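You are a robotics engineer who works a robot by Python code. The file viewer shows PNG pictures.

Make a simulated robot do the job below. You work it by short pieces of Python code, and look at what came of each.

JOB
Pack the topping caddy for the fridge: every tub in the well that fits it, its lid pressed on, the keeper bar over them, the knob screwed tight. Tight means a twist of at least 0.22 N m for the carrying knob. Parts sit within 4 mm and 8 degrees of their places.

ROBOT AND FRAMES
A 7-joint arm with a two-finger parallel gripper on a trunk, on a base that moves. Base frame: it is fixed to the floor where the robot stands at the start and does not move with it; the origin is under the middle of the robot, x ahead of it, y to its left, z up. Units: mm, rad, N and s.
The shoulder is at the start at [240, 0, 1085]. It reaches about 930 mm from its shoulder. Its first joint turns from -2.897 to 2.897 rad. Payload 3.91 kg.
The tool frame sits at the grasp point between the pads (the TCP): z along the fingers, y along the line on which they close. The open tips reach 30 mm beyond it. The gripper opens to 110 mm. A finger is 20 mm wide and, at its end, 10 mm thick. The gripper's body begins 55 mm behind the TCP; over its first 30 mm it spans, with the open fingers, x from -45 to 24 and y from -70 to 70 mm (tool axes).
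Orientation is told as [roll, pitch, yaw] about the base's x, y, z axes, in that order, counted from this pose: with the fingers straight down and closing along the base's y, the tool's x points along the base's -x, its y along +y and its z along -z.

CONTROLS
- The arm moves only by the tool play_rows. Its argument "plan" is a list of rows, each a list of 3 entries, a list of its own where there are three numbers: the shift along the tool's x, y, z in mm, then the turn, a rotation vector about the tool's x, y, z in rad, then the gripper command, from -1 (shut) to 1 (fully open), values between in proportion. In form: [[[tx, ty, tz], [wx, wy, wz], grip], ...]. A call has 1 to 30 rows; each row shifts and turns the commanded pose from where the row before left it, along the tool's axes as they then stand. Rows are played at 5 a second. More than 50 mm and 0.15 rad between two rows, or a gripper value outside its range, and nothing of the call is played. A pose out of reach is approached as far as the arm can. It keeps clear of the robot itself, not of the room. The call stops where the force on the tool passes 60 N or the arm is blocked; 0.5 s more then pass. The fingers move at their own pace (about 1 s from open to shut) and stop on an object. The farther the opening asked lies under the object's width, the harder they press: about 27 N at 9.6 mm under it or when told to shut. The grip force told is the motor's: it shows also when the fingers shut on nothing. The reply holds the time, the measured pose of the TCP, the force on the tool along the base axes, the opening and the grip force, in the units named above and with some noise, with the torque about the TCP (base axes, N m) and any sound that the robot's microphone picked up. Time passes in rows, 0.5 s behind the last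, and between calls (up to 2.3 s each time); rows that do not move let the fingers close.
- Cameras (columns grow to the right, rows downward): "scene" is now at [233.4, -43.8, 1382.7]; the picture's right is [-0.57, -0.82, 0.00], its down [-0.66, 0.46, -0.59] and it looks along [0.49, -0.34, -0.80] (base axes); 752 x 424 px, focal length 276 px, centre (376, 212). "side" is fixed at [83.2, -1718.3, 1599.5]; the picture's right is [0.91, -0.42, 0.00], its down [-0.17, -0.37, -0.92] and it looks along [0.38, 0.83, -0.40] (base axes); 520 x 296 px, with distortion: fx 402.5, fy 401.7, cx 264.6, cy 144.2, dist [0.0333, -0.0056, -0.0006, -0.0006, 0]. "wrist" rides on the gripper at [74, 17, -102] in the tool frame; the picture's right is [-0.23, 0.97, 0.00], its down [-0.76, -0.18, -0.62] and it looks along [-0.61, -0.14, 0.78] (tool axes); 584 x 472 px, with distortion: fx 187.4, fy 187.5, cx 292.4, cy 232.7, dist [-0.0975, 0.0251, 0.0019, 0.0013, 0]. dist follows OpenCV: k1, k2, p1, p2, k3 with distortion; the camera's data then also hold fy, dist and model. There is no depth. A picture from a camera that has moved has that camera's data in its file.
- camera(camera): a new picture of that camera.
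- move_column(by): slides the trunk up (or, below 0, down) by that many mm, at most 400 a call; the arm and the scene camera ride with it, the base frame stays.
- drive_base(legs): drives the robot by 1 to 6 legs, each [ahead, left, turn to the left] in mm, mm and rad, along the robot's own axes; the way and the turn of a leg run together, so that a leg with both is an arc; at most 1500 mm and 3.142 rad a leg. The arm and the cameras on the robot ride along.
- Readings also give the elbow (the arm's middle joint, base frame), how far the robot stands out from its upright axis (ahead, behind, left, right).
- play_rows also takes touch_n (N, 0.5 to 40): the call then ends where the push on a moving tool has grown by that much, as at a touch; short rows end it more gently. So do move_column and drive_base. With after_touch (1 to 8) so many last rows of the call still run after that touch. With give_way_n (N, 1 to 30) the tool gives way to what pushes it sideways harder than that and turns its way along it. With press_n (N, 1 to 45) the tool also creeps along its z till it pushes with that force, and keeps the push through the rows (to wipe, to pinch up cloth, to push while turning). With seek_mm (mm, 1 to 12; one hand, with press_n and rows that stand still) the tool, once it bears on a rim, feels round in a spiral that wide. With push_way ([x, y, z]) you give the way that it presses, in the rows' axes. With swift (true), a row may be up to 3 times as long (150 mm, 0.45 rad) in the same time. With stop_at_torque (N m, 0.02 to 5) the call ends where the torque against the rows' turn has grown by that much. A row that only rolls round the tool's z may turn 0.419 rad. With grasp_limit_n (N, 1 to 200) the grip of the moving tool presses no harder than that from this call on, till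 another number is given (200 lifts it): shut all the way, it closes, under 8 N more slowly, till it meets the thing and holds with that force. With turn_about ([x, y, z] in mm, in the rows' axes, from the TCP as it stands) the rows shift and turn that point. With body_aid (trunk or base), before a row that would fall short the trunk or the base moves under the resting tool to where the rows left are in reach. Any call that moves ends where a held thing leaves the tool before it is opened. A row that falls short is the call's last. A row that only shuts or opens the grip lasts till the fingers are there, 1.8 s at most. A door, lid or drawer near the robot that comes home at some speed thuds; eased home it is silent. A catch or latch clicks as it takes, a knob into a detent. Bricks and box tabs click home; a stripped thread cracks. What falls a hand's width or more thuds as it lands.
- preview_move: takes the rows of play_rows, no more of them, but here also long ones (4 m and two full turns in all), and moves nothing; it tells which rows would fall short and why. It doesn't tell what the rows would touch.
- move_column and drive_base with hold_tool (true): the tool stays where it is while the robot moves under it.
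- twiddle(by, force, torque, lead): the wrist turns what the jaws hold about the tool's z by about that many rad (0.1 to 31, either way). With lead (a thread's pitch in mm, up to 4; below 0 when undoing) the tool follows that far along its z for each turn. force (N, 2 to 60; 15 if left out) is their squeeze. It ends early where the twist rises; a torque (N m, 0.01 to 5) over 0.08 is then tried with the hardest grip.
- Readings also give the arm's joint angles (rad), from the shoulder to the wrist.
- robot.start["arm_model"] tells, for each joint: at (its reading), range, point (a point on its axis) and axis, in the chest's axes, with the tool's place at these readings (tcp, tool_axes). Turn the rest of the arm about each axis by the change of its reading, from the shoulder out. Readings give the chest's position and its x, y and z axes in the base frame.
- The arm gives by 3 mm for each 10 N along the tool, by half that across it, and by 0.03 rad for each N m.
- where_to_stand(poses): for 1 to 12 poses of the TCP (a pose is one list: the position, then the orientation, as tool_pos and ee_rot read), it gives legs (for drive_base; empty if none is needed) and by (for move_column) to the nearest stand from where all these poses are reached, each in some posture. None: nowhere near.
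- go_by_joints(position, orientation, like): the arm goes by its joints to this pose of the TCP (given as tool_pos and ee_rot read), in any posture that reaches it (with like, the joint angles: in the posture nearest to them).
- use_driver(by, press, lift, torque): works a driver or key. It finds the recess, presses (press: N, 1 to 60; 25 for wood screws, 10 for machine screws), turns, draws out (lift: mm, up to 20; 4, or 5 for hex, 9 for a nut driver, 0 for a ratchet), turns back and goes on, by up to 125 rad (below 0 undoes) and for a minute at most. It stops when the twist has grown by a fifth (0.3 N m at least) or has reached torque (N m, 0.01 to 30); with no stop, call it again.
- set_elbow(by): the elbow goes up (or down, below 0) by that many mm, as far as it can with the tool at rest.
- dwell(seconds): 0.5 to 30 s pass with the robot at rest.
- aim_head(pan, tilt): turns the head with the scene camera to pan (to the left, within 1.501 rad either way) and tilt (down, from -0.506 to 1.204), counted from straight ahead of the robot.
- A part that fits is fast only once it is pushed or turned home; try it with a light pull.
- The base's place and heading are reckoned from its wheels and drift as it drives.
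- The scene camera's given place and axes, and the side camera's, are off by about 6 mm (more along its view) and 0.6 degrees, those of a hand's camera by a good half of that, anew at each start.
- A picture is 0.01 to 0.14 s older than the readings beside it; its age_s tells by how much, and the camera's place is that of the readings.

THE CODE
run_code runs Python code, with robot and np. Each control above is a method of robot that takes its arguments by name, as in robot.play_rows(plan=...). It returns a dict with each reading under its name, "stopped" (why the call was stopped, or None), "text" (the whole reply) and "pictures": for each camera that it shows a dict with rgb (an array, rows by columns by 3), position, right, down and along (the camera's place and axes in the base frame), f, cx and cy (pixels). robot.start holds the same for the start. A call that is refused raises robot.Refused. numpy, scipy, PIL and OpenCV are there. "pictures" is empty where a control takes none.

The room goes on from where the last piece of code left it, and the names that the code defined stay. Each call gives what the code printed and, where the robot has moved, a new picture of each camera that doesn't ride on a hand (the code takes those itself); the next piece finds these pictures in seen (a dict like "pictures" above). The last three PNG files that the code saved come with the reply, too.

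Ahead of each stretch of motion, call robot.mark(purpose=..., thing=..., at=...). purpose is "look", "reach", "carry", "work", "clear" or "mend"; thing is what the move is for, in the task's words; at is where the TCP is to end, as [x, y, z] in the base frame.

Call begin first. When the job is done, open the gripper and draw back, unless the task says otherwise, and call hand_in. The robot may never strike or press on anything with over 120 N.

Request:
begin()

```text
The code runs in /workdir/runs/start0.
time: 0.0
tool_pos: [151.8, -377.7, 1197.7]
ee_rot: [-0.001, -0.001, 0.001]
ft_force: [0.2, 0.7, 0.1]
ft_torque: [0.0, 0.01, 0.02]
finger_gap: 109.9
grip_force: 0.1
joint angles: [0.728, 2.04, 1.04, 1.808, 0.953, 1.909, 0.368]
elbow: [451.9, -230.8, 1264.6]
trunk travel left (down, up): [-600.0, 82.0]
robot x, y, heading: [-0.1, -0.2, 0.002]
stands out: [519.0, 340.0, 340.0, 447.0]
chest position: [140.6, 0.8, 1085.3]
chest axes: [[1.0, 0.0, 0.0], [0.0, 1.0, 0.0], [0.0, 0.0, 1.0]]
head pan, tilt: [-0.606, 0.935]
at 0 s; pictures: scene, side
```

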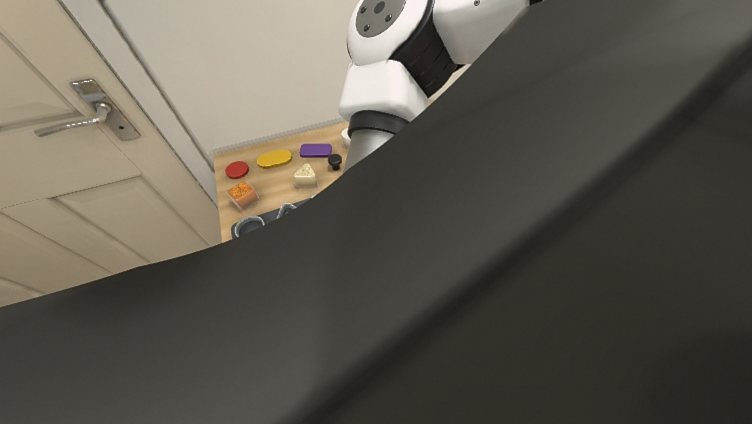

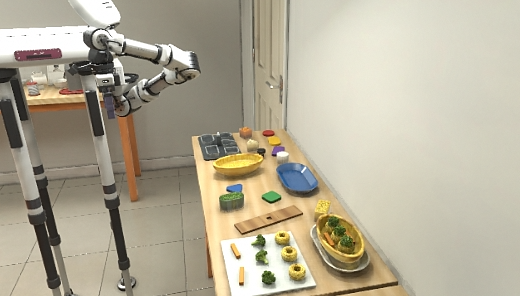

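```python
from PIL import Image
import cv2
s=robot.start
print(s.keys())
for k,v in s.items():
    if k not in('pictures','text'): print(k,v)
for n,p in s['pictures'].items():
    print(n,{k:v for k,v in p.items() if k!='rgb'})
def save(p,name,scale=2,crop=None):
    a=p['rgb'] if isinstance(p,dict) else p
    if crop: a=a[crop[1]:crop[3],crop[0]:crop[2]]
    a=cv2.resize(np.ascontiguousarray(a),None,fx=scale,fy=scale,interpolation=cv2.INTER_CUBIC)
    Image.fromarray(a).save(name)
save(s['pictures']['side'],'side.png',5,(170,110,410,296))
save(s['pictures']['scene'],'scene.png',6,(190,110,380,260))
w=robot.camera(camera='wrist')
print(w.keys()); 
save(w['pictures']['wrist'],'wrist.png',2)
```

```text
dict_keys(['stopped', 'text', 'time', 'tool_pos', 'ee_rot', 'ft_force', 'ft_torque', 'finger_gap', 'grip_force', 'joint angles', 'elbow', 'trunk travel left (down, up)', 'robot x, y, heading', 'stands out', 'chest position', 'chest axes', 'head pan, tilt', 'pictures', 'arm_model'])
stopped None
time 0.0
tool_pos [151.8, -377.7, 1197.7]
ee_rot [-0.001, -0.001, 0.001]
ft_force [0.2, 0.7, 0.1]
ft_torque [0.0, 0.01, 0.02]
finger_gap 109.9
grip_force 0.1
joint angles [0.728, 2.04, 1.04, 1.808, 0.953, 1.909, 0.368]
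elbow [451.9, -230.8, 1264.6]
trunk travel left (down, up) [-600.0, 82.0]
robot x, y, heading [-0.1, -0.2, 0.002]
stands out [519.0, 340.0, 340.0, 447.0]
chest position [140.6, 0.8, 1085.3]
chest axes [[1.0, 0.0, 0.0], [0.0, 1.0, 0.0], [0.0, 0.0, 1.0]]
head pan, tilt [-0.606, 0.935]
arm_model {'at': [0.72763, 2.04029, 1.03987, 1.80746, 0.9533, 1.90991, 0.36826], 'range': [[-2.86234, 2.86234], [-1.15192, 2.16421], [-2.56563, 2.56563], [0.03491, 2.56563], [-2.86234, 2.86234], [-2.00713, 2.00713], [-3.00197, 3.00197]], 'point': [[100.0, 0.0, 100.0], [100.0, 0.0, 0.0], [171.9, -64.1, 48.9], [313.5, -230.9, 178.8], [228.8, -294.3, 236.4], [13.3, -377.3, 317.9], [13.3, -377.2, 247.9]], 'axis': [[0.0, 0.0, -1.0], [-0.6651, -0.7467, 0.0], [0.6659, -0.5931, 0.4525], [-0.0454, -0.6376, -0.769], [-0.88, -0.3388, 0.3329], [0.3592, -0.9333, -0.0004], [-0.0004, 0.0002, -1.0]], 'slides': [False, False, False, False, False, False, False], 'tcp': [13.3, -377.2, 112.9], 'tool_axes': [[-1.0, 0.0008, 0.0004], [0.0008, 1.0, 0.0002], [-0.0004, 0.0002, -1.0]]}
scene {'position': array([ 233.4,  -43.8, 1382.7]), 'right': array([-0.5688, -0.8224,  0.    ]), 'down': array([-0.6616,  0.4576, -0.594 ]), 'along': array([ 0.4885, -0.3379, -0.8045]), 'f': 276.5, 'cx': 376.0, 'cy': 212.0, 'age_s': 0.106}
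wrist {'position': array([  79.2, -360.4, 1299.7]), 'right': array([0.2302, 0.9732, 0.0011]), 'down': array([ 0.7621, -0.181 ,  0.6215]), 'along': array([ 0.6051, -0.1422, -0.7833]), 'f': 187.4, 'cx': 292.4, 'cy': 232.7, 'fy': 187.5, 'dist': array([-0.0975,  0.0251,  0.0019,  0.0013,  0.    ]), 'model': 'radial', 'age_s': 0.12}
side {'position': array([   83.2, -1718.3,  1599.5]), 'right': array([ 0.9078, -0.4195,  0.    ]), 'down': array([-0.169 , -0.3656, -0.9153]), 'along': array([ 0.384 ,  0.8309, -0.4028]), 'f': 402.5, 'cx': 264.6, 'cy': 144.2, 'fy': 401.7, 'dist': array([ 0.0333, -0.0056, -0.0006, -0.0006,  0.    ]), 'model': 'radial', 'age_s': 0.12}
dict_keys(['stopped', 'text', 'taken', 'pictures'])
at 0 s; pictures: side.png, scene.png, wrist.png
```

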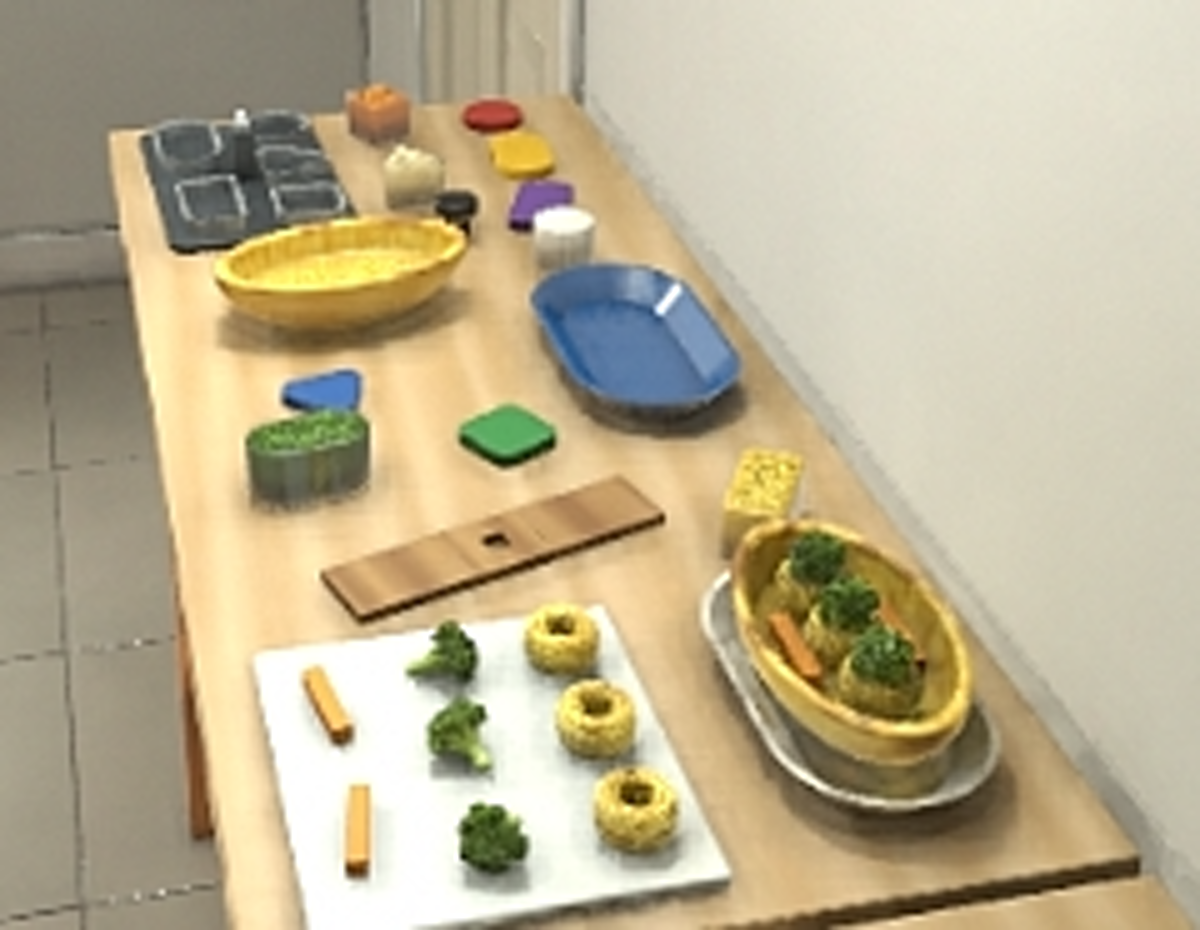

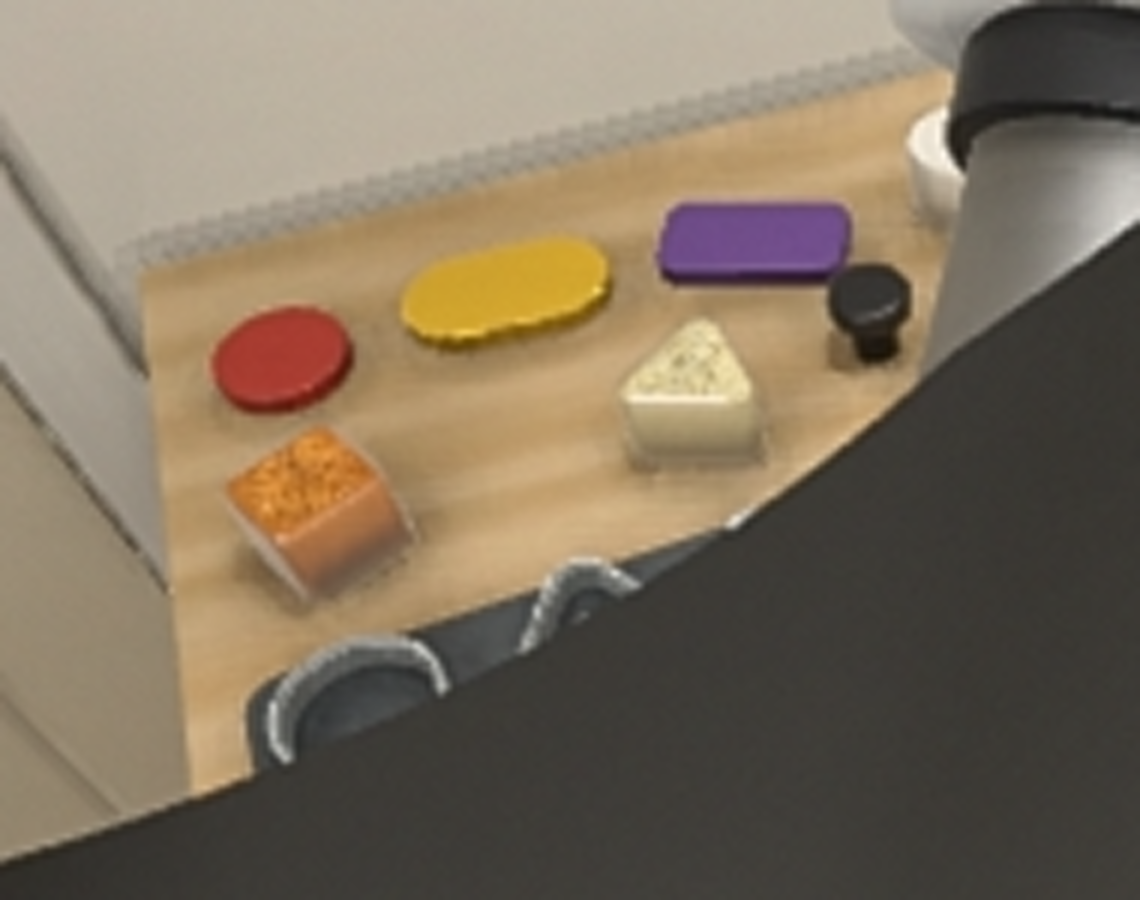

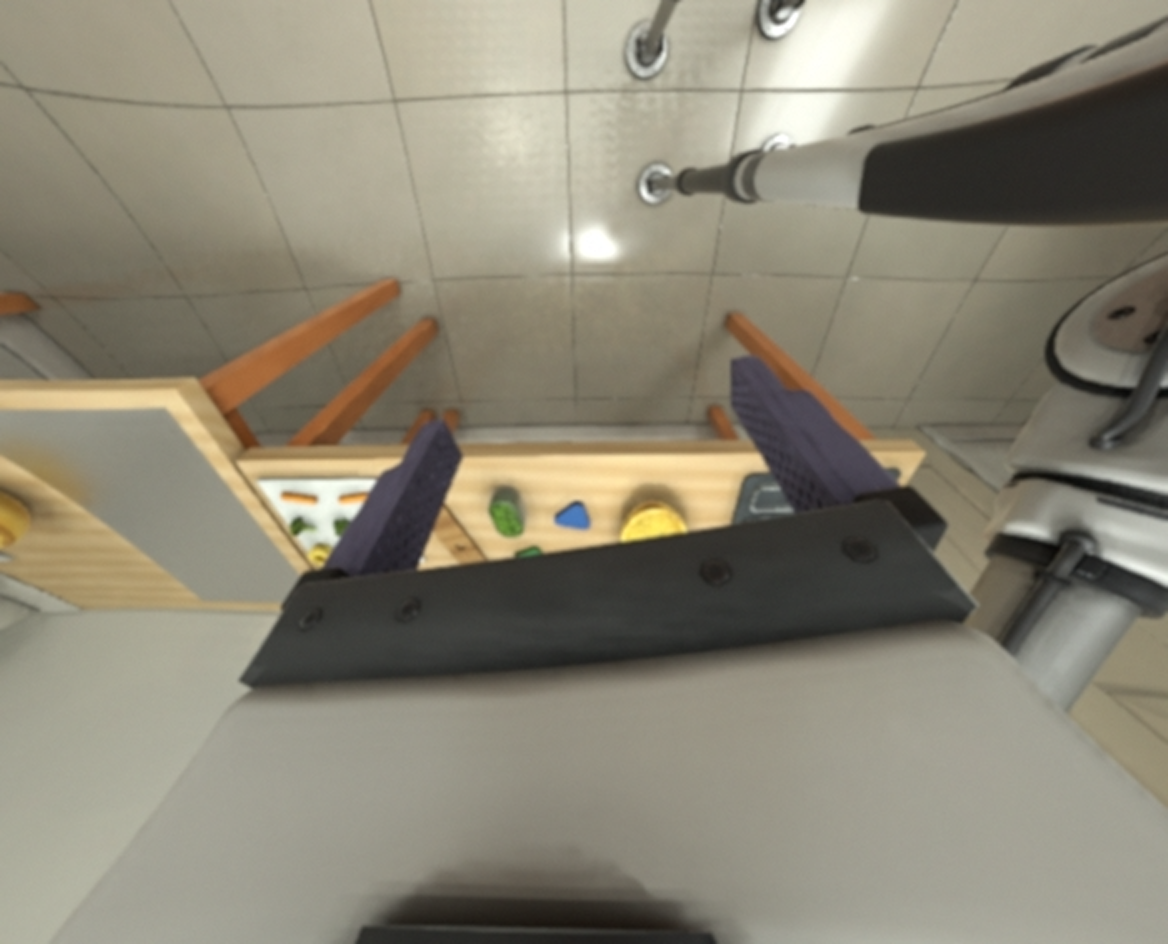

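```python
from scipy.spatial.transform import Rotation as Rot
def K(p): return np.array([[p['f'],0,p['cx']],[0,p.get('fy',p['f']),p['cy']],[0,0,1.]])
def D(p): return np.array(p.get('dist',np.zeros(5)),float)
def RC(p):
    M=np.array([p['right'],p['down'],p['along']],float).T
    u,_,vt=np.linalg.svd(M); return u@vt
def ray(p,uv):
    uv=np.array(uv,float).reshape(-1,1,2)
    n=cv2.undistortPointsIter(uv,K(p),D(p),None,None,(cv2.TERM_CRITERIA_COUNT|cv2.TERM_CRITERIA_EPS,100,1e-9)).reshape(-1,2)
    d=np.c_[n,np.ones(len(n))]@RC(p).T
    return d/np.linalg.norm(d,axis=1)[:,None]
def onz(p,uv,z):
    d=ray(p,uv); o=np.array(p['position'],float)
    r=o+d*((z-o[2])/d[:,2])[:,None]
    return r[0] if np.array(uv).ndim==1 else r
def proj(p,X):
    X=np.array(X,float); one=X.ndim==1
    c=(X.reshape(-1,3)-p['position'])@RC(p)
    uv,_=cv2.projectPoints(c,np.zeros(3),np.zeros(3),K(p),D(p))
    uv=uv.reshape(-1,2)
    return uv[0] if one else uv
def tri(*obs):
    A=np.zeros((3,3));b=np.zeros(3)
    for p,uv in obs:
        d=ray(p,uv)[0];M=np.eye(3)-np.outer(d,d);A+=M;b+=M@p['position']
    X=np.linalg.solve(A,b)
    return X,[np.round(proj(p,X)-np.array(uv),1) for p,uv in obs]
sc0=s['pictures']['scene'];sd0=s['pictures']['side'];w0=w['pictures']['wrist']
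def cs(x,y): return (190+(x+.5)/6-.5,110+(y+.5)/6-.5)
def cd(x,y): return (170+(x+.5)/5-.5,110+(y+.5)/5-.5)
np.set_printoptions(precision=1,suppress=True)
for n,a,b in [('red',(283,354),(492,112)),('yellow',(506,286),(521,152)),('purple',(756,238),(541,202)),('knob',(869,294),(456,201)),('orange',(305,480),(378,95)),('tri',(692,370),(412,158)),('corner',(143,272),(572,97))]:
    print(n,*tri((sc0,cs(*a)),(sd0,cd(*b))))
for n,a,b in [('blue',(574,516),(328,388)),('green',(507,517),(308,428))]:
    print(n,*tri((w0,(a[0]/2,a[1]/2)),(sd0,cd(*b))))
```

```text
red [880.  -40.8 853.2] [array([1. , 1.7]), array([ 0.5, -0.8])]
yellow [ 864.7 -139.7  852.1] [array([1.2, 2. ]), array([ 0.7, -1.1])]
purple [ 830.4 -250.3  851.5] [array([0.9, 1.8]), array([ 0.7, -1. ])]
knob [ 740.9 -264.6  875.7] [array([1. , 2.1]), array([ 0.9, -1.1])]
orange [765.3 -25.6 885.3] [array([1.3, 2.1]), array([ 0.7, -0.9])]
tri [ 736.  -178.1  883.2] [array([1.1, 1.9]), array([ 0.7, -0.9])]
corner [989.1  -3.6 838.7] [array([1.2, 1.8]), array([ 0.6, -1. ])]
blue [ 531.9 -486.   848.9] [array([0. , 0.1]), array([-0.1,  0.1])]
green [ 480.  -583.8  879.8] [array([0.1, 0.4]), array([-0.3,  0.3])]
at 0 s; pictures: none, as the robot has not moved
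```

```python
for n,b,z in [('tblFL',(108,132),840),('tblBL',(572,97),840),('tblBR',(1137,858),840),('tblF',(228,925),840),('cad1',(142,132),848),('cad2',(305,112),848),('cad3',(358,215),848),('cad4',(178,250),848),('post',(242,180),848),('wellround',(185,140),860),('wellsq',(212,197),860),('well3',(308,197),860),('well4',(292,160),860),('well5',(280,125),860),('white',(564,220),882),('blue',(328,388),850),('green lid',(508,432),850),('green tub',(308,428),882),('corn',(765,485),882),('bar',(495,540),848),('bar1',(322,572),848),('bar2',(362,614),848),('bar3',(664,514),848),('bar4',(618,475),848),('boat',(340,255),900),('plate',(635,335),870)]:
    print(n,onz(sd0,cd(*b),z))
print(robot.start['text'])
help(robot)
```

```text
tblFL [522.4  90.2 840. ]
tblBL [978.8 -17.4 840. ]
tblBR [  747.3 -1111.5   840. ]
tblF [ 297.8 -956.9  840. ]
cad1 [547.6  57.4 848. ]
cad2 [709.4  40.  848. ]
cad3 [ 666.8 -208.6  848. ]
cad4 [ 501.4 -210.1  848. ]
post [598.5 -92.8 848. ]
wellround [571.5  -7.1 860. ]
wellsq [ 554. -143.  860.]
well3 [ 631.3 -178.8  860. ]
well4 [647.  -94.6 860. ]
well5 [665.8  -9.5 860. ]
white [ 793.9 -358.8  882. ]
blue [ 531.7 -487.3  850. ]
green lid [ 625.9 -600.2  850. ]
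green tub [ 480.4 -585.5  882. ]
corn [ 726.4 -778.4  882. ]
bar [ 560.7 -716.2  848. ]
bar1 [ 445.3 -702.2  848. ]
bar2 [ 451.9 -754.2  848. ]
bar3 [ 676.4 -736.   848. ]
bar4 [ 671.6 -680.6  848. ]
boat [ 585.7 -376.8  900. ]
plate [ 760.5 -542.7  870. ]
time: 0.0
tool_pos: [151.8, -377.7, 1197.7]
ee_rot: [-0.001, -0.001, 0.001]
ft_force: [0.2, 0.7, 0.1]
ft_torque: [0.0, 0.01, 0.02]
finger_gap: 109.9
grip_force: 0.1
joint angles: [0.728, 2.04, 1.04, 1.808, 0.953, 1.909, 0.368]
elbow: [451.9, -230.8, 1264.6]
trunk travel left (down, up): [-600.0, 82.0]
robot x, y, heading: [-0.1, -0.2, 0.002]
stands out: [519.0, 340.0, 340.0, 447.0]
chest position: [140.6, 0.8, 1085.3]
chest axes: [[1.0, 0.0, 0.0], [0.0, 1.0, 0.0], [0.0, 0.0, 1.0]]
head pan, tilt: [-0.606, 0.935]
Help on Robot in module __main__ object:

class Robot(builtins.object)
 |  Methods defined here:
 |
 |  __getattr__(self, name)
 |
 |  __init__(self)
 |      Initialize self.  See help(type(self)) for accurate signature.
 |
 |  ----------------------------------------------------------------------
 |  Data descriptors defined here:
 |
 |  __dict__
 |      dictionary for instance variables
 |
 |  __weakref__
 |      list of weak references to the object
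 |
 |  ----------------------------------------------------------------------
 |  Data and other attributes defined here:
 |
 |  Refused = <class '__main__.Refused'>
at 0 s; pictures: none, as the robot has not moved
```

```python
print('feet',onz(w0,(657/2,183/2),20),onz(w0,(778/2,145/2),20),onz(w0,(647/2,48/2),20),onz(w0,(778/2,12/2),20))
print('side feet',onz(sd0,(127,283),20))
print('table legs',onz(w0,(733/2,318/2),0),onz(w0,(432/2,322/2),0),onz(w0,(395/2,287/2),0))
print('table corners',onz(w0,(922/2,452/2),840),onz(w0,(236/2,461/2),840),onz(w0,(198/2,380/2),840))
P=[[880,-41,860],[865,-140,860],[726,-778,870],[560,-716,860],[480,-585,870],[571,-7,880],[598,-93,950],[554,-143,880],[665,-10,880],[794,-359,870]]
poses=[p+[0,0,-0.21] for p in P]
r=robot.where_to_stand(poses=poses);print(r['text'])
save(sd0,'side.png',3)
```

```text
feet [ 121.2 -160.    20. ] [100.3 176.4  20. ] [-162.9 -147.9   20. ] [-149.   156.7   20. ]
side feet [123.  149.6  20. ]
table legs [568.2  50.8   0. ] [ 339.5 -967.5    0. ] [  198.7 -1036.8     0. ]
table corners [532.5  96.1 840. ] [  288.7 -1009.7   840. ] [ 152.8 -946.9  840. ]
legs: [[150.0, -300.0, 0.0]]
by: -200.0
at 0 s; pictures: scene, side, side.png
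```

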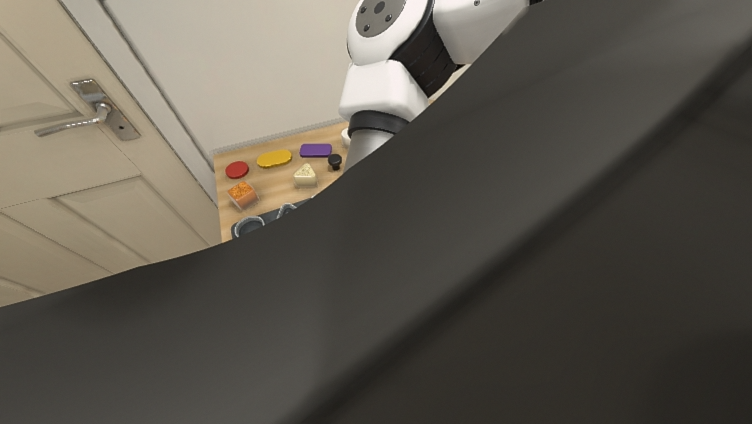

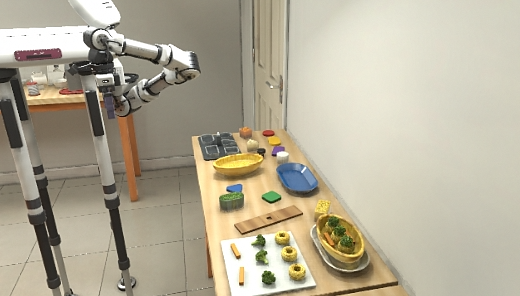

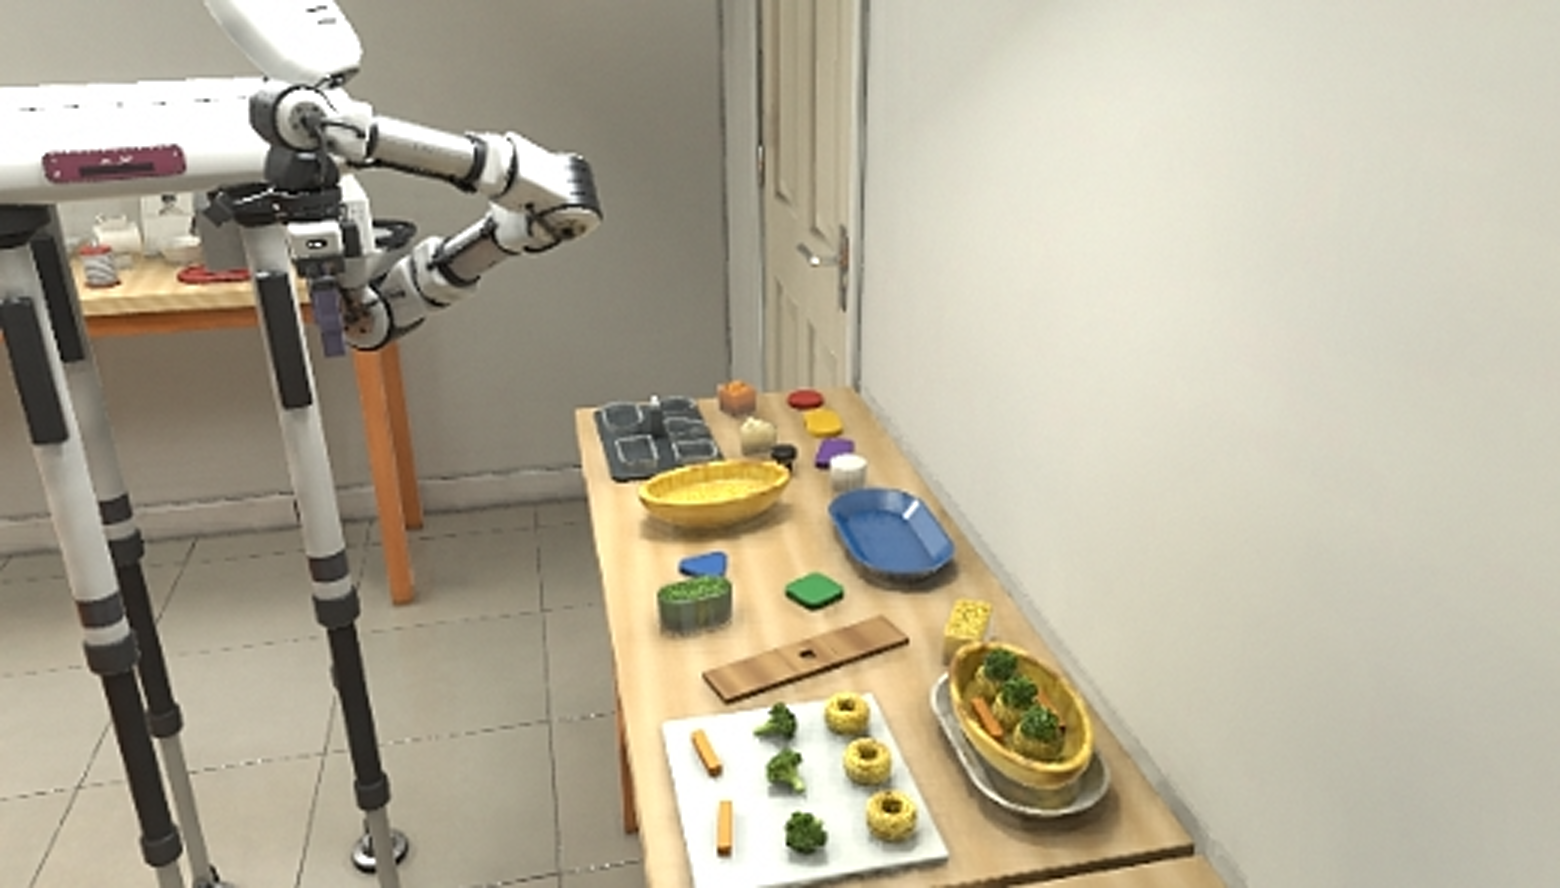

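```python
from scipy.optimize import least_squares
am=s['arm_model']
AT=np.array(am['at']);RG=np.array(am['range']);PT=np.array(am['point']);AX=np.array(am['axis']);AX/=np.linalg.norm(AX,axis=1)[:,None]
T0=np.array(am['tcp']);A0=np.array(am['tool_axes']).T
R0=np.diag([-1.,1,-1])
def rpy2R(r): return Rot.from_euler('xyz',r).as_matrix()@R0
def R2rpy(R): return Rot.from_matrix(R@R0.T).as_euler('xyz')
def fk(q,pts=False):
    R=np.eye(3);t=np.zeros(3);P=[]
    for i in range(7):
        P.append(R@PT[i]+t)
        Ri=Rot.from_rotvec(AX[i]*(q[i]-AT[i])).as_matrix()
        t=t+R@(PT[i]-Ri@PT[i]);R=R@Ri
    if pts: return R@T0+t,R@A0,np.array(P)
    return R@T0+t,R@A0
def ik(p,R,q0,wr=1.0):
    mid=RG.mean(1);half=(RG[:,1]-RG[:,0])/2
    def f(q):
        a,b=fk(q)
        return np.r_[a-p,300*Rot.from_matrix(b@R.T).as_rotvec(),wr*((q-mid)/half)**3]
    r=least_squares(f,np.clip(q0,RG[:,0]+1e-3,RG[:,1]-1e-3),bounds=(RG[:,0],RG[:,1]))
    return r.x,np.linalg.norm(r.fun[:6])
np.set_printoptions(precision=2,suppress=True,linewidth=160)
def test(b,dz=0):
    Rb=Rot.from_euler('z',b[2]).as_matrix()
    ch=np.array([b[0],b[1],0])+Rb@np.array([140,0,1085+dz])
    for p in [[880,-41,865],[880,-41,960],[726,-778,875],[560,-716,865],[480,-585,875],[532,-487,865],[532,-487,1000],[571,-7,880],[598,-93,980],[554,-143,880],[554,-143,1000],[665,-10,880],[794,-359,870]]:
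        q,e=ik(Rb.T@(np.array(p)-ch),Rb.T@rpy2R([0,0,-0.21]),AT)
        print(p,round(e,1),q,'elbow',np.round(Rb@fk(q,True)[2][3]+ch))
test([50,-290,-0.21],60)
```

```text
[880, -41, 865] 57.6 [-1.25  1.6   1.82  1.26  1.57  1.31  3.  ] elbow [ 497.  -47. 1146.]
[880, -41, 960] 59.7 [-1.28  1.64  1.62  1.29  1.57  1.51  3.  ] elbow [ 489.  -43. 1169.]
[726, -778, 875] 0.0 [-0.05  1.53  1.69  1.25  1.57  1.44  1.94] elbow [ 634. -431. 1126.]
[560, -716, 865] 0.0 [-0.22  1.55  1.75  1.92  1.65  1.41  1.44] elbow [ 645. -370. 1132.]
[480, -585, 875] 0.0 [-0.51  1.59  1.8   2.42  1.73  1.41  1.22] elbow [ 639. -266. 1143.]
[532, -487, 865] 0.0 [-0.9   1.58  1.84  2.49  1.78  1.4   1.54] elbow [ 583. -136. 1140.]
[532, -487, 1000] 0.0 [-0.95  1.72  1.4   2.5   1.35  1.55  1.58] elbow [ 571. -127. 1205.]
[571, -7, 880] 33.8 [-1.98  1.85  1.93  2.09  1.57  1.14  3.  ] elbow [ 246.    9. 1231.]
[598, -93, 980] 0.0 [-1.96  1.66  1.51  2.16  1.46  1.57  2.94] elbow [ 254.   19. 1181.]
[554, -143, 880] 0.0 [-2.    1.65  1.8   2.36  1.68  1.36  2.78] elbow [ 240.   18. 1164.]
[554, -143, 1000] 0.0 [-2.03  1.67  1.42  2.36  1.39  1.6   2.8 ] elbow [ 229.   15. 1187.]
[665, -10, 880] 31.7 [-1.78  1.71  1.84  1.86  1.57  1.28  3.  ] elbow [ 319.   18. 1186.]
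[794, -359, 870] 0.0 [-1.04  1.56  1.74  1.76  1.61  1.41  2.43] elbow [ 552.  -97. 1134.]
at 0 s; pictures: none, as the robot has not moved
```

```python
from scipy.spatial.transform import Slerp
def Rz(a): return Rot.from_euler('z',a).as_matrix()
def Ry(yaw): return Rz(yaw)@R0
def rows_from(p,R,wps):
    rows=[]
    for (q,Q,g) in wps:
        rows.append([list(map(float,R.T@(np.array(q)-p))),list(map(float,Rot.from_matrix(R.T@Q).as_rotvec())),float(g)])
        p=np.array(q,float);R=Q
    return rows
def emu(b,pts,dz=0):
    Rb=Rz(b[2]);o=np.array([b[0],b[1],dz])
    wps=[(Rb.T@(np.array(p[:3])-o),Rb.T@Ry(p[3]),1) for p in pts]
    r=robot.preview_move(plan=rows_from(np.array(s['tool_pos']),rpy2R(s['ee_rot']),wps))
    print(r['text'])
for b in ([60,-330,0],[60,-370,0.15]):
    emu(b,[[450,-600,1100,0.6],[600,-400,1050,1.3],[600,-100,1000,1.3],[554,-143,875,1.3],[571,-7,875,1.3],[571,-7,875,2.9],[880,-41,865,2.9],[726,-778,875,1.3],[532,-487,865,1.3],[480,-585,875,1.3]])
```

```text
every row is in reach
every row is in reach
at 0 s; pictures: scene, side
```

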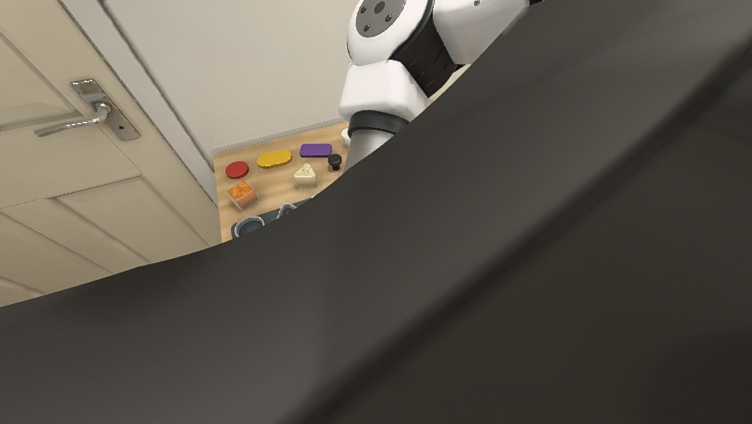

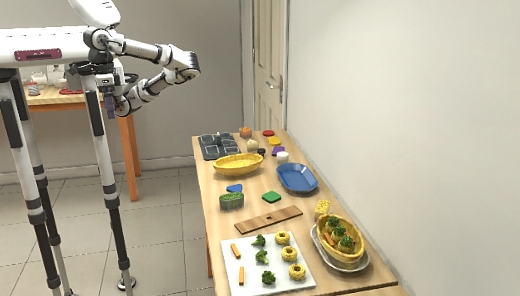

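```python
robot.mark(purpose='reach',thing='topping caddy and tubs',at=[212,-713,1198])
r=robot.drive_base(legs=[[60,-335,0]]);print(r['text'])
robot.mark(purpose='look',thing='topping caddy',at=[212,-713,1198])
r=robot.aim_head(pan=0.35,tilt=0.6);print(r['text'])
w1=robot.camera(camera='wrist')['pictures']['wrist'];save(w1,'wrist.png',2)
```

```text
time: 3.3
tool_pos: [212.7, -706.1, 1198.6]
ee_rot: [-0.001, -0.001, -0.001]
ft_force: [-0.1, 1.0, 0.6]
ft_torque: [0.0, 0.01, 0.0]
finger_gap: 109.9
grip_force: 0.0
joint angles: [0.728, 2.04, 1.04, 1.806, 0.953, 1.909, 0.368]
elbow: [514.7, -558.4, 1260.1]
trunk travel left (down, up): [-600.0, 82.0]
robot x, y, heading: [61.3, -328.1, 0.0]
stands out: [519.0, 340.0, 340.0, 447.0]
chest position: [199.7, -329.7, 1084.9]
chest axes: [[1.0, -0.0016, 0.0001], [0.0016, 1.0, -0.0004], [-0.0001, 0.0004, 1.0]]
head pan, tilt: [-0.606, 0.935]
time: 4.9
tool_pos: [213.1, -706.6, 1198.3]
ee_rot: [-0.001, -0.001, -0.001]
ft_force: [0.4, 0.0, -0.2]
ft_torque: [0.0, 0.0, 0.0]
finger_gap: 109.9
grip_force: 0.1
joint angles: [0.728, 2.04, 1.04, 1.808, 0.953, 1.909, 0.368]
elbow: [512.2, -560.2, 1261.9]
trunk travel left (down, up): [-600.0, 82.0]
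robot x, y, heading: [61.3, -328.4, 0.0]
stands out: [519.0, 340.0, 340.0, 447.0]
chest position: [200.5, -329.4, 1084.5]
chest axes: [[1.0, -0.0016, 0.0], [0.0016, 1.0, 0.0], [0.0, 0.0, 1.0]]
head pan, tilt: [0.351, 0.6]
at 5 s; pictures: scene, side, wrist.png
```

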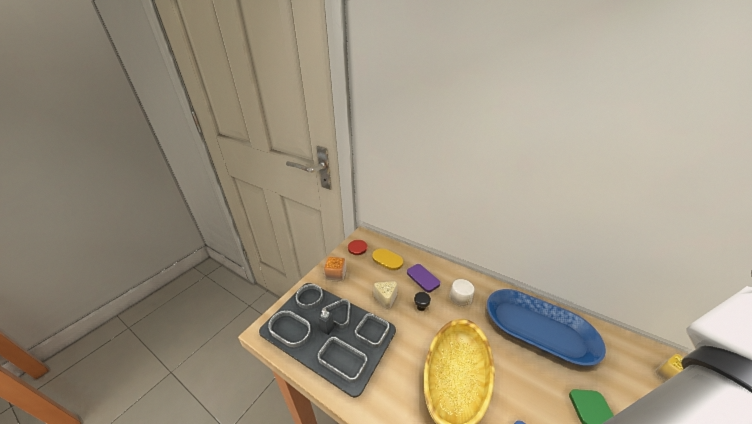

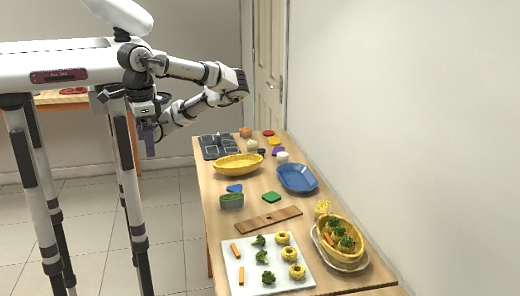

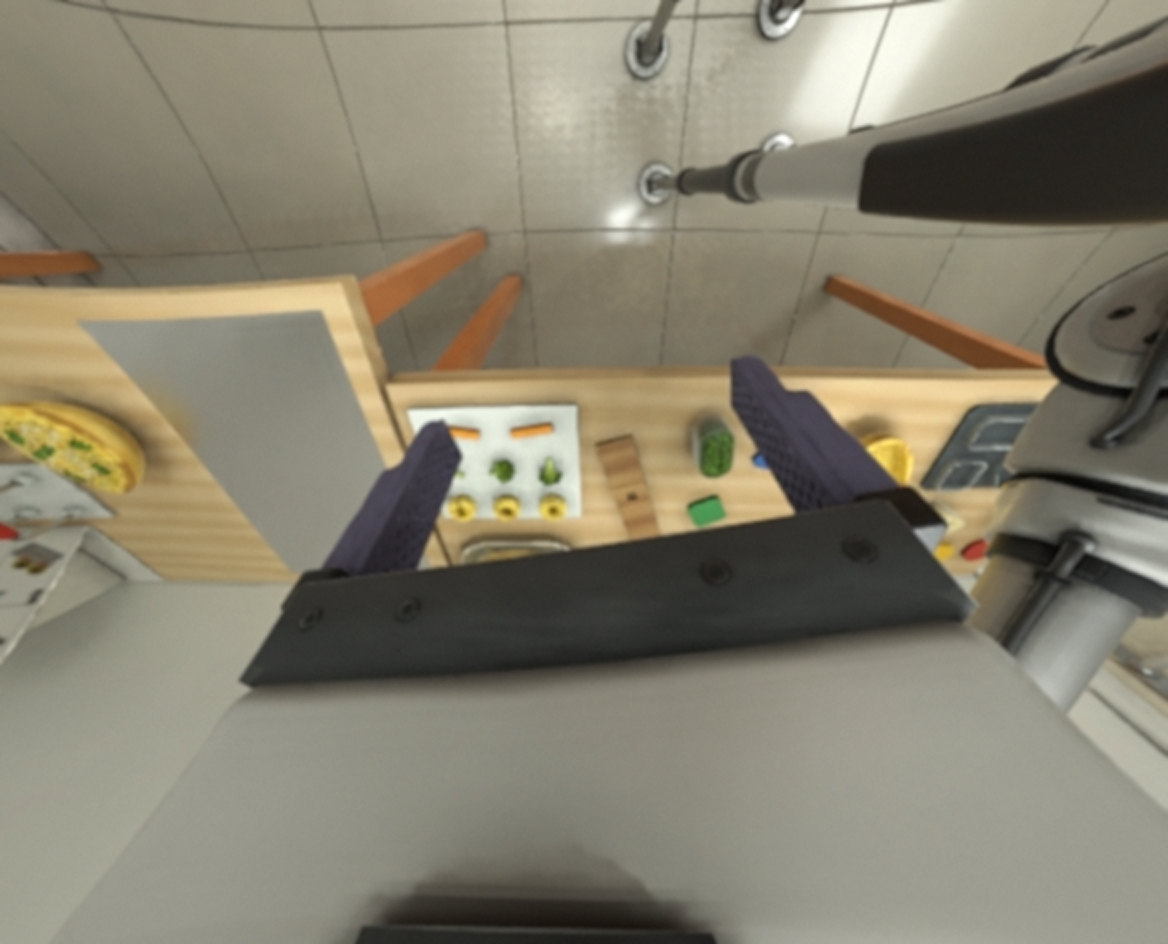

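```python
def shot(cam,n=4):
    ps=[robot.camera(camera=cam)['pictures'][cam] for i in range(n)]
    p=dict(ps[-1])
    p['rgb']=np.mean([q['rgb'].astype(float) for q in ps],0).round().astype(np.uint8)
    for k in('position','right','down','along'): p[k]=np.mean([q[k] for q in ps],0)
    p['sd']=np.std([q['position'] for q in ps],0)
    return p
def topview(p,x0,x1,y0,y1,z,res=3,grid=20):
    # picture: up = +x, left = +y
    xs=np.arange(x1,x0,-1/res);ys=np.arange(y1,y0,-1/res)
    X,Y=np.meshgrid(xs,ys,indexing='ij')
    uv=proj(p,np.c_[X.ravel(),Y.ravel(),np.full(X.size,z)]).astype(np.float32).reshape(*X.shape,2)
    im=cv2.remap(np.ascontiguousarray(p['rgb']),uv[...,0],uv[...,1],cv2.INTER_CUBIC)
    if grid:
        for x in range(int(np.ceil(x0/grid)*grid),int(x1)+1,grid):
            r=int(round((x1-x)*res));cv2.line(im,(0,r),(8,r),(0,255,255),1);cv2.putText(im,str(x),(10,r+4),0,0.4,(0,255,255),1)
        for y in range(int(np.ceil(y0/grid)*grid),int(y1)+1,grid):
            c=int(round((y1-y)*res));cv2.line(im,(c,0),(c,8),(0,255,255),1);cv2.putText(im,str(y),(c-14,20),0,0.4,(0,255,255),1)
    return im
sc1=shot('scene',8);sd1=shot('side',8)
print({k:v for k,v in sc1.items() if k!='rgb'})
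save(sc1,'scene.png',5,(240,220,500,424))
Image.fromarray(topview(sc1,460,930,-420,100,858,2.5)).save('top.png')
```

```text
{'position': array([ 317.1, -297.4, 1411.5]), 'right': array([ 0.34, -0.94,  0.  ]), 'down': array([-0.53, -0.19, -0.83]), 'along': array([ 0.78,  0.28, -0.56]), 'f': 276.5, 'cx': 376.0, 'cy': 212.0, 'age_s': 0.115, 'sd': array([0., 0., 0.])}
at 5 s; pictures: scene.png, top.png
```

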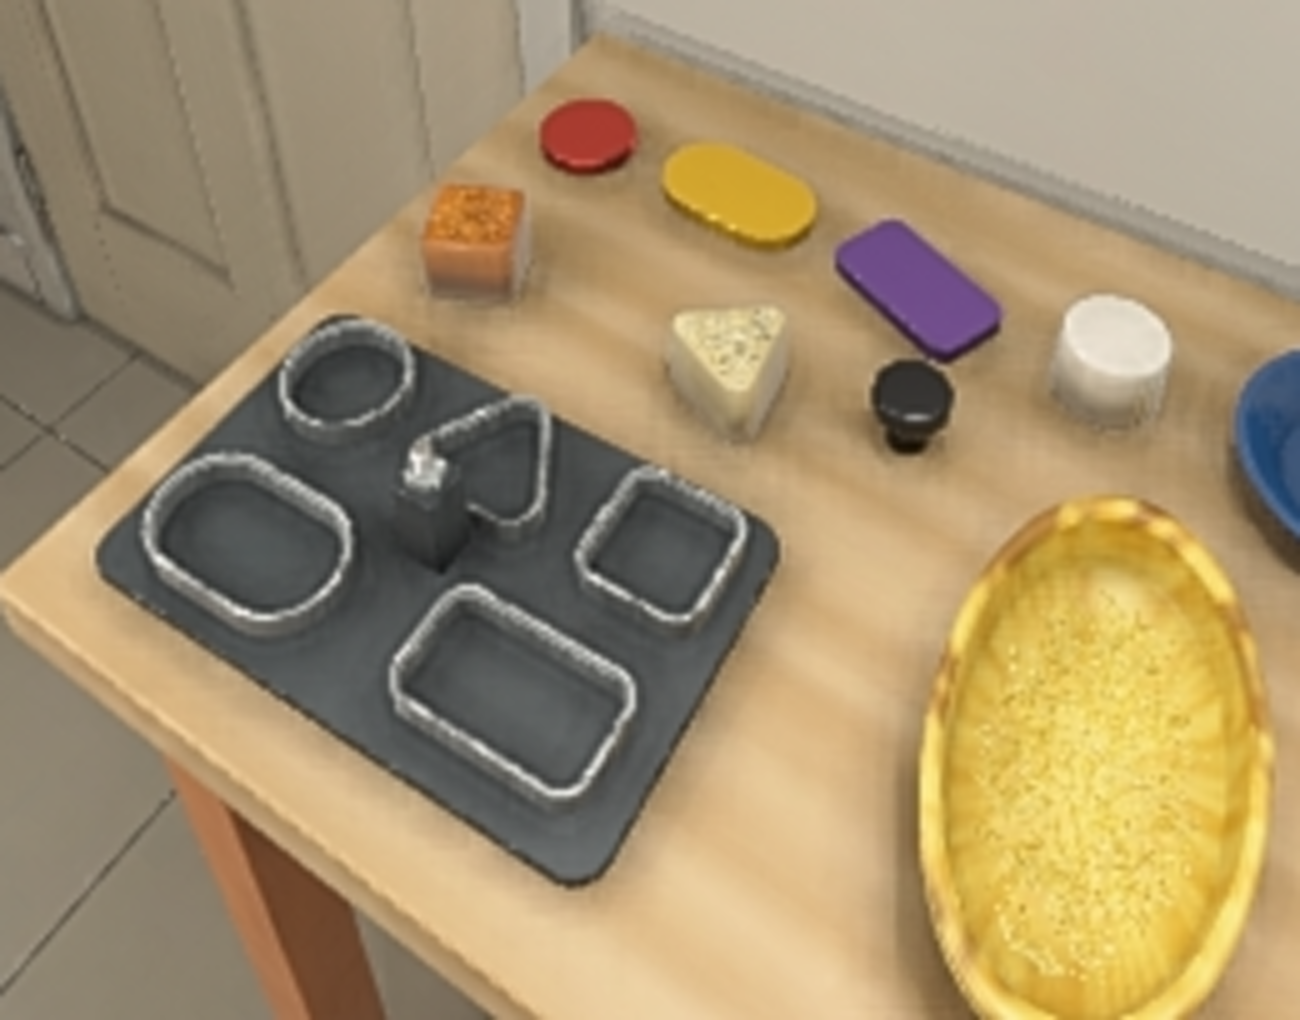

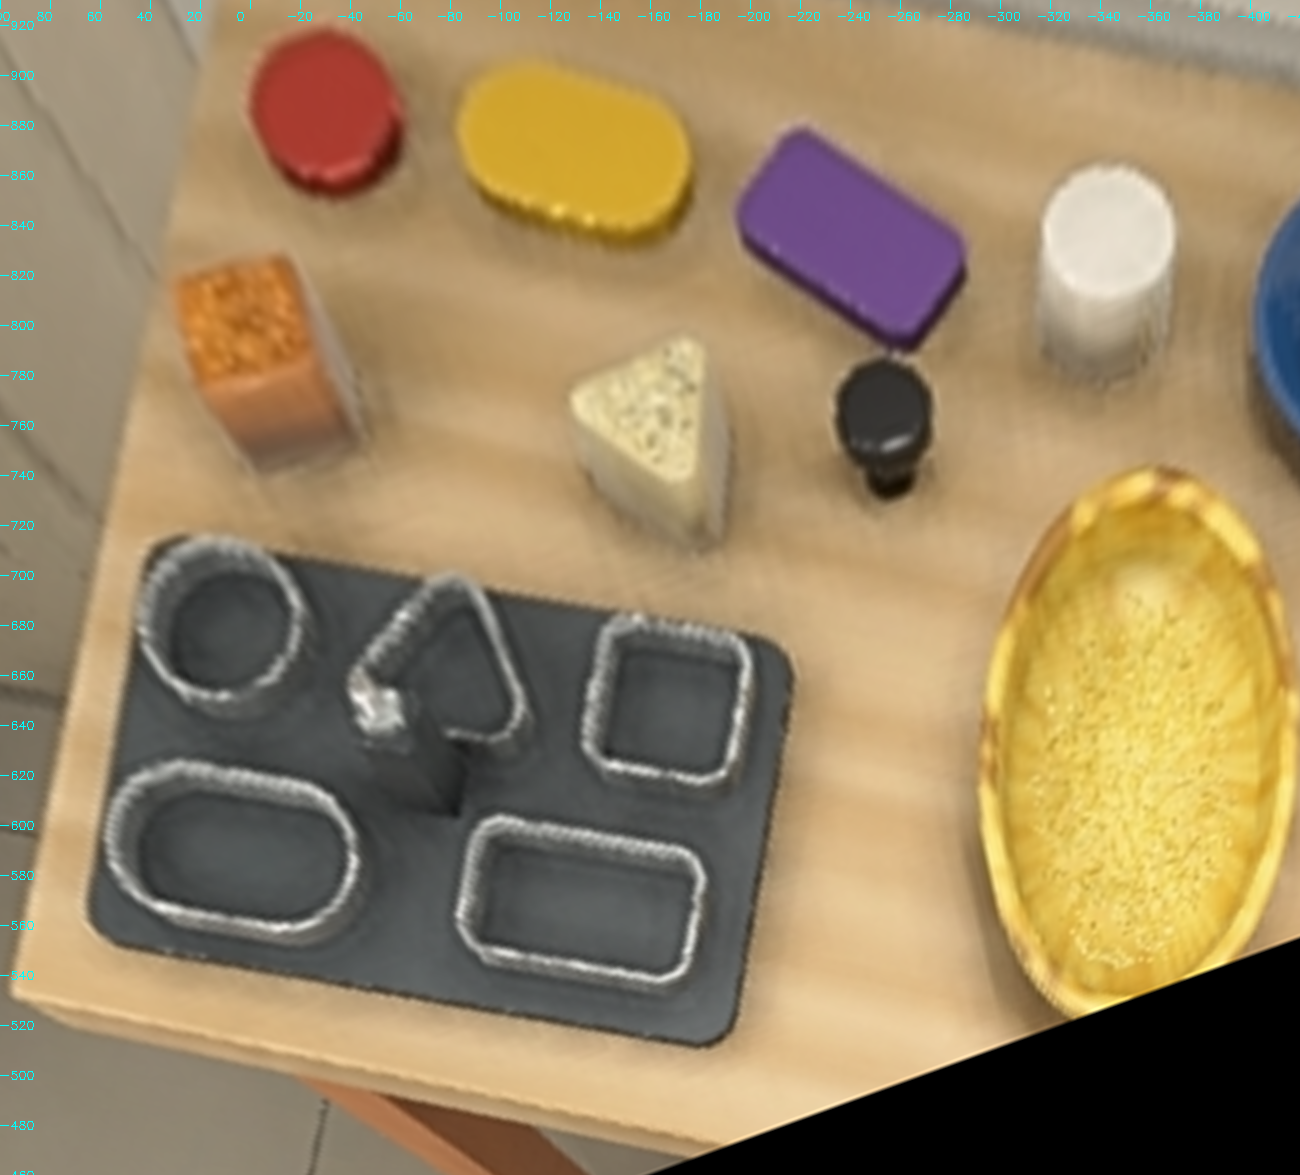

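```python
last=r
def cur():
    return np.array(last['tool_pos'],float),rpy2R(last['ee_rot'])
yaw_c=0.0   # unwrapped yaw
def curyaw():
    y=last['ee_rot'][2]
    return y+2*np.pi*np.round((yaw_c-y)/(2*np.pi))
def dense(W,blend):
    W=np.array(W,float);out=[W[0]]
    for i in range(1,len(W)-1):
        a,b,c=W[i-1],W[i],W[i+1]
        la=np.linalg.norm((b-a)[:3])+1e-6;lc=np.linalg.norm((c-b)[:3])+1e-6
        bl=blend[i-1] if hasattr(blend,'__len__') else blend
        fa=min(bl/la,0.5 if i>1 else 0.9);fc=min(bl/lc,0.5 if i<len(W)-2 else 0.9)
        p0=b+(a-b)*fa;p2=b+(c-b)*fc
        out+=list(np.linspace(out[-1],p0,30)[1:])
        for t in np.linspace(0,1,30)[1:]: out.append((1-t)**2*p0+2*t*(1-t)*b+t*t*p2)
    out+=list(np.linspace(out[-1],W[-1],30)[1:])
    return np.array(out)
def mkplan(wps,g0=None,v=46,wv=0.14,blend=60,ramp=2.0,Rt=None):
    # wps: [x,y,z,yaw,grip]
    p,R=cur();y0=curyaw()
    W=[[*p,y0,G if g0 is None else g0]]+[list(a) for a in wps]
    Dn=dense(W,blend);d=np.diff(Dn,axis=0)
    ds=np.maximum(np.linalg.norm(d[:,:3],axis=1)/v,np.abs(d[:,3])/wv)+1e-9
    S=np.r_[0,np.cumsum(ds)];L=S[-1]
    n=max(1,int(np.ceil(L)))
    while True:
        k=np.arange(n)+0.5;sp=np.minimum(1,np.minimum(k,n-k)/ramp+0.05) if ramp else np.ones(n)
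        if sp.sum()>=L: break
        n+=1
    u=np.cumsum(sp)/sp.sum()*L
    Q=np.array([np.interp(u,S,Dn[:,j]) for j in range(5)]).T
    E=Rot.from_matrix(Ry(y0).T@R).as_rotvec()   # present lean, faded out
    Et=np.zeros(3) if Rt is None else np.array(Rt)
    pts=[]
    for i,q in enumerate(Q):
        f=min(1,(i+1)/min(n,4))
        pts.append((q[:3],Ry(q[3])@Rot.from_rotvec(E*(1-f)+Et*f).as_matrix(),np.clip(q[4],-1,1)))
    return rows_from(p,R,pts),Q
def show(r):
    print({k:r.get(k) for k in('time','tool_pos','ee_rot','ft_force','ft_torque','finger_gap','grip_force','stopped')})
    print('   q',r.get('joint angles'),'elbow',r.get('elbow'),'chest',r.get('chest position'))
    known=('time','tool_pos','ee_rot','ft_force','ft_torque','finger_gap','grip_force','joint angles','elbow','trunk travel','robot x','stands out','chest','head pan')
    for l in r['text'].split('\n'):
        if not l.startswith(known): print('   >>',l)
def play(rows,**kw):
    global last,G,yaw_c
    r=robot.play_rows(plan=rows,**kw);last=r;G=rows[-1][2]
    yaw_c=yaw_c-sum(a[1][2] for a in rows)
    yaw_c=curyaw()
    show(r);return r
def go(wps,pk={},check=True,**kw):
    rows,Q=mkplan(wps,**kw)
    print(len(rows),'rows')
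    if check and len(rows)<=30:
        t=robot.preview_move(plan=rows)['text']
        if 'every row is in reach' not in t: print(t);raise RuntimeError('reach')
    for i in range(0,len(rows),30):
        r=play(rows[i:i+30],**pk)
        if r['stopped']: break
    return r
def gcmd(mm): return mm/55.-1
G=1.0
V={}
def look(name,n=4,scale=2):
    p=shot('wrist',n);p['tool']=cur();p['gap']=last['finger_gap'];V[name]=p;save(p,'wrist.png',scale);return p
robot.mark(purpose='reach',thing='square tub (orange topping)',at=[767,-22,895])
go([[500,-610,1110,0.2,1],[640,-370,1050,0.5,1],[610,-130,1000,0.75,1]],blend=150)
look('B');print(V['B']['sd'],V['B']['position'])
```

```text
20 rows
{'time': 9.4, 'tool_pos': [611.0, -128.6, 999.7], 'ee_rot': [0.002, 0.002, 0.75], 'ft_force': [1.4, 0.3, 0.7], 'ft_torque': [0.03, 0.01, 0.03], 'finger_gap': 109.9, 'grip_force': 0.0, 'stopped': None}
   q [-1.696, 1.73, 1.3, 2.196, 1.279, 1.696, 1.852] elbow [288.6, 23.7, 1153.0] chest [200.5, -329.4, 1085.0]
   >> joints allow a turn about the tool's z of: [1.222, -1.571]
[0. 0. 0.] [ 545.9 -168.2 1104. ]
at 9 s; pictures: scene, side, wrist.png
```

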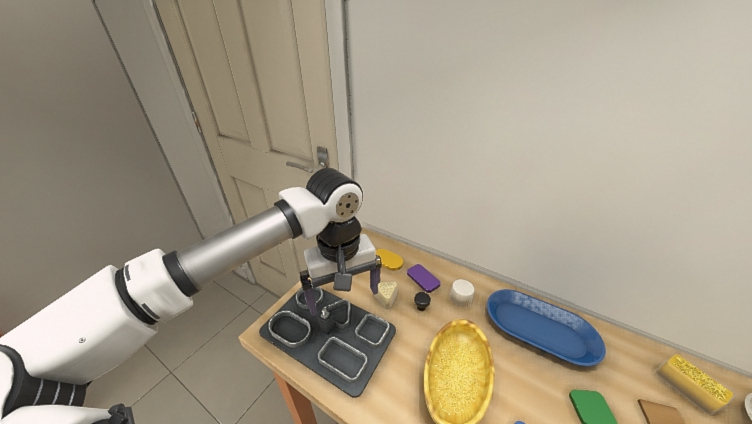

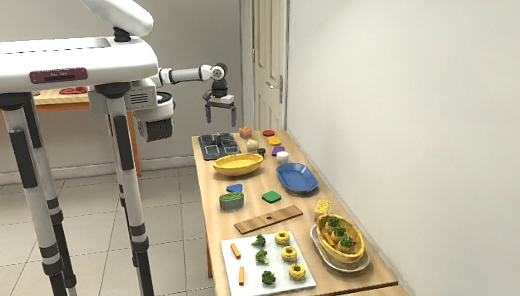

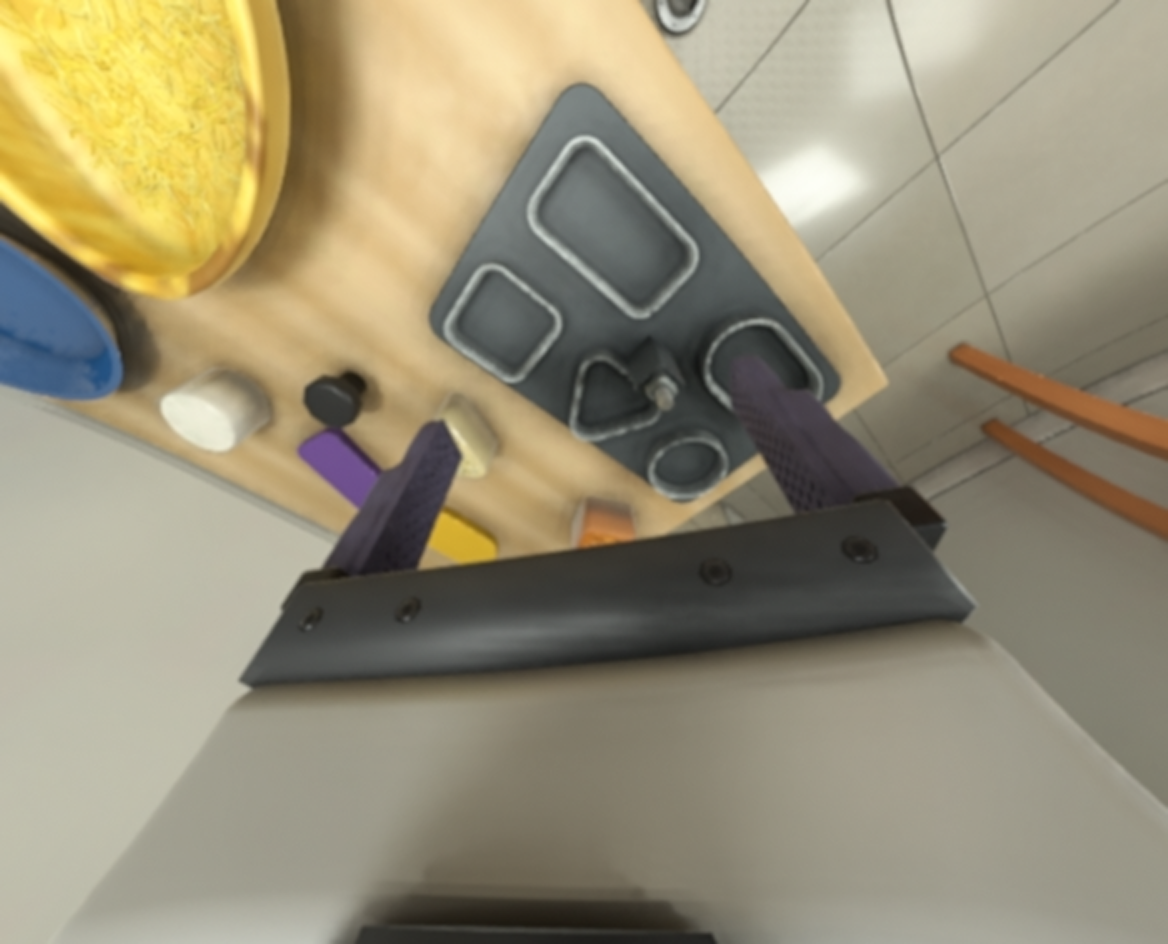

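```python
sc2=shot('scene',6)
Image.fromarray(topview(V['B'],490,800,-240,90,858,3.5)).save('top.png')
Image.fromarray(topview(sc2,480,880,-880,-450,858,2.5)).save('top2.png')
a=robot.camera(camera='wrist')['pictures']['wrist'];b=robot.camera(camera='wrist')['pictures']['wrist']
print(np.abs(a['rgb'].astype(int)-b['rgb']).mean(),a['position'],b['position'],a['age_s'])
```

```text
7.077134606454608 [ 545.9 -168.2 1104. ] [ 545.9 -168.2 1104. ] 0.097
at 9 s; pictures: top.png, top2.png
```

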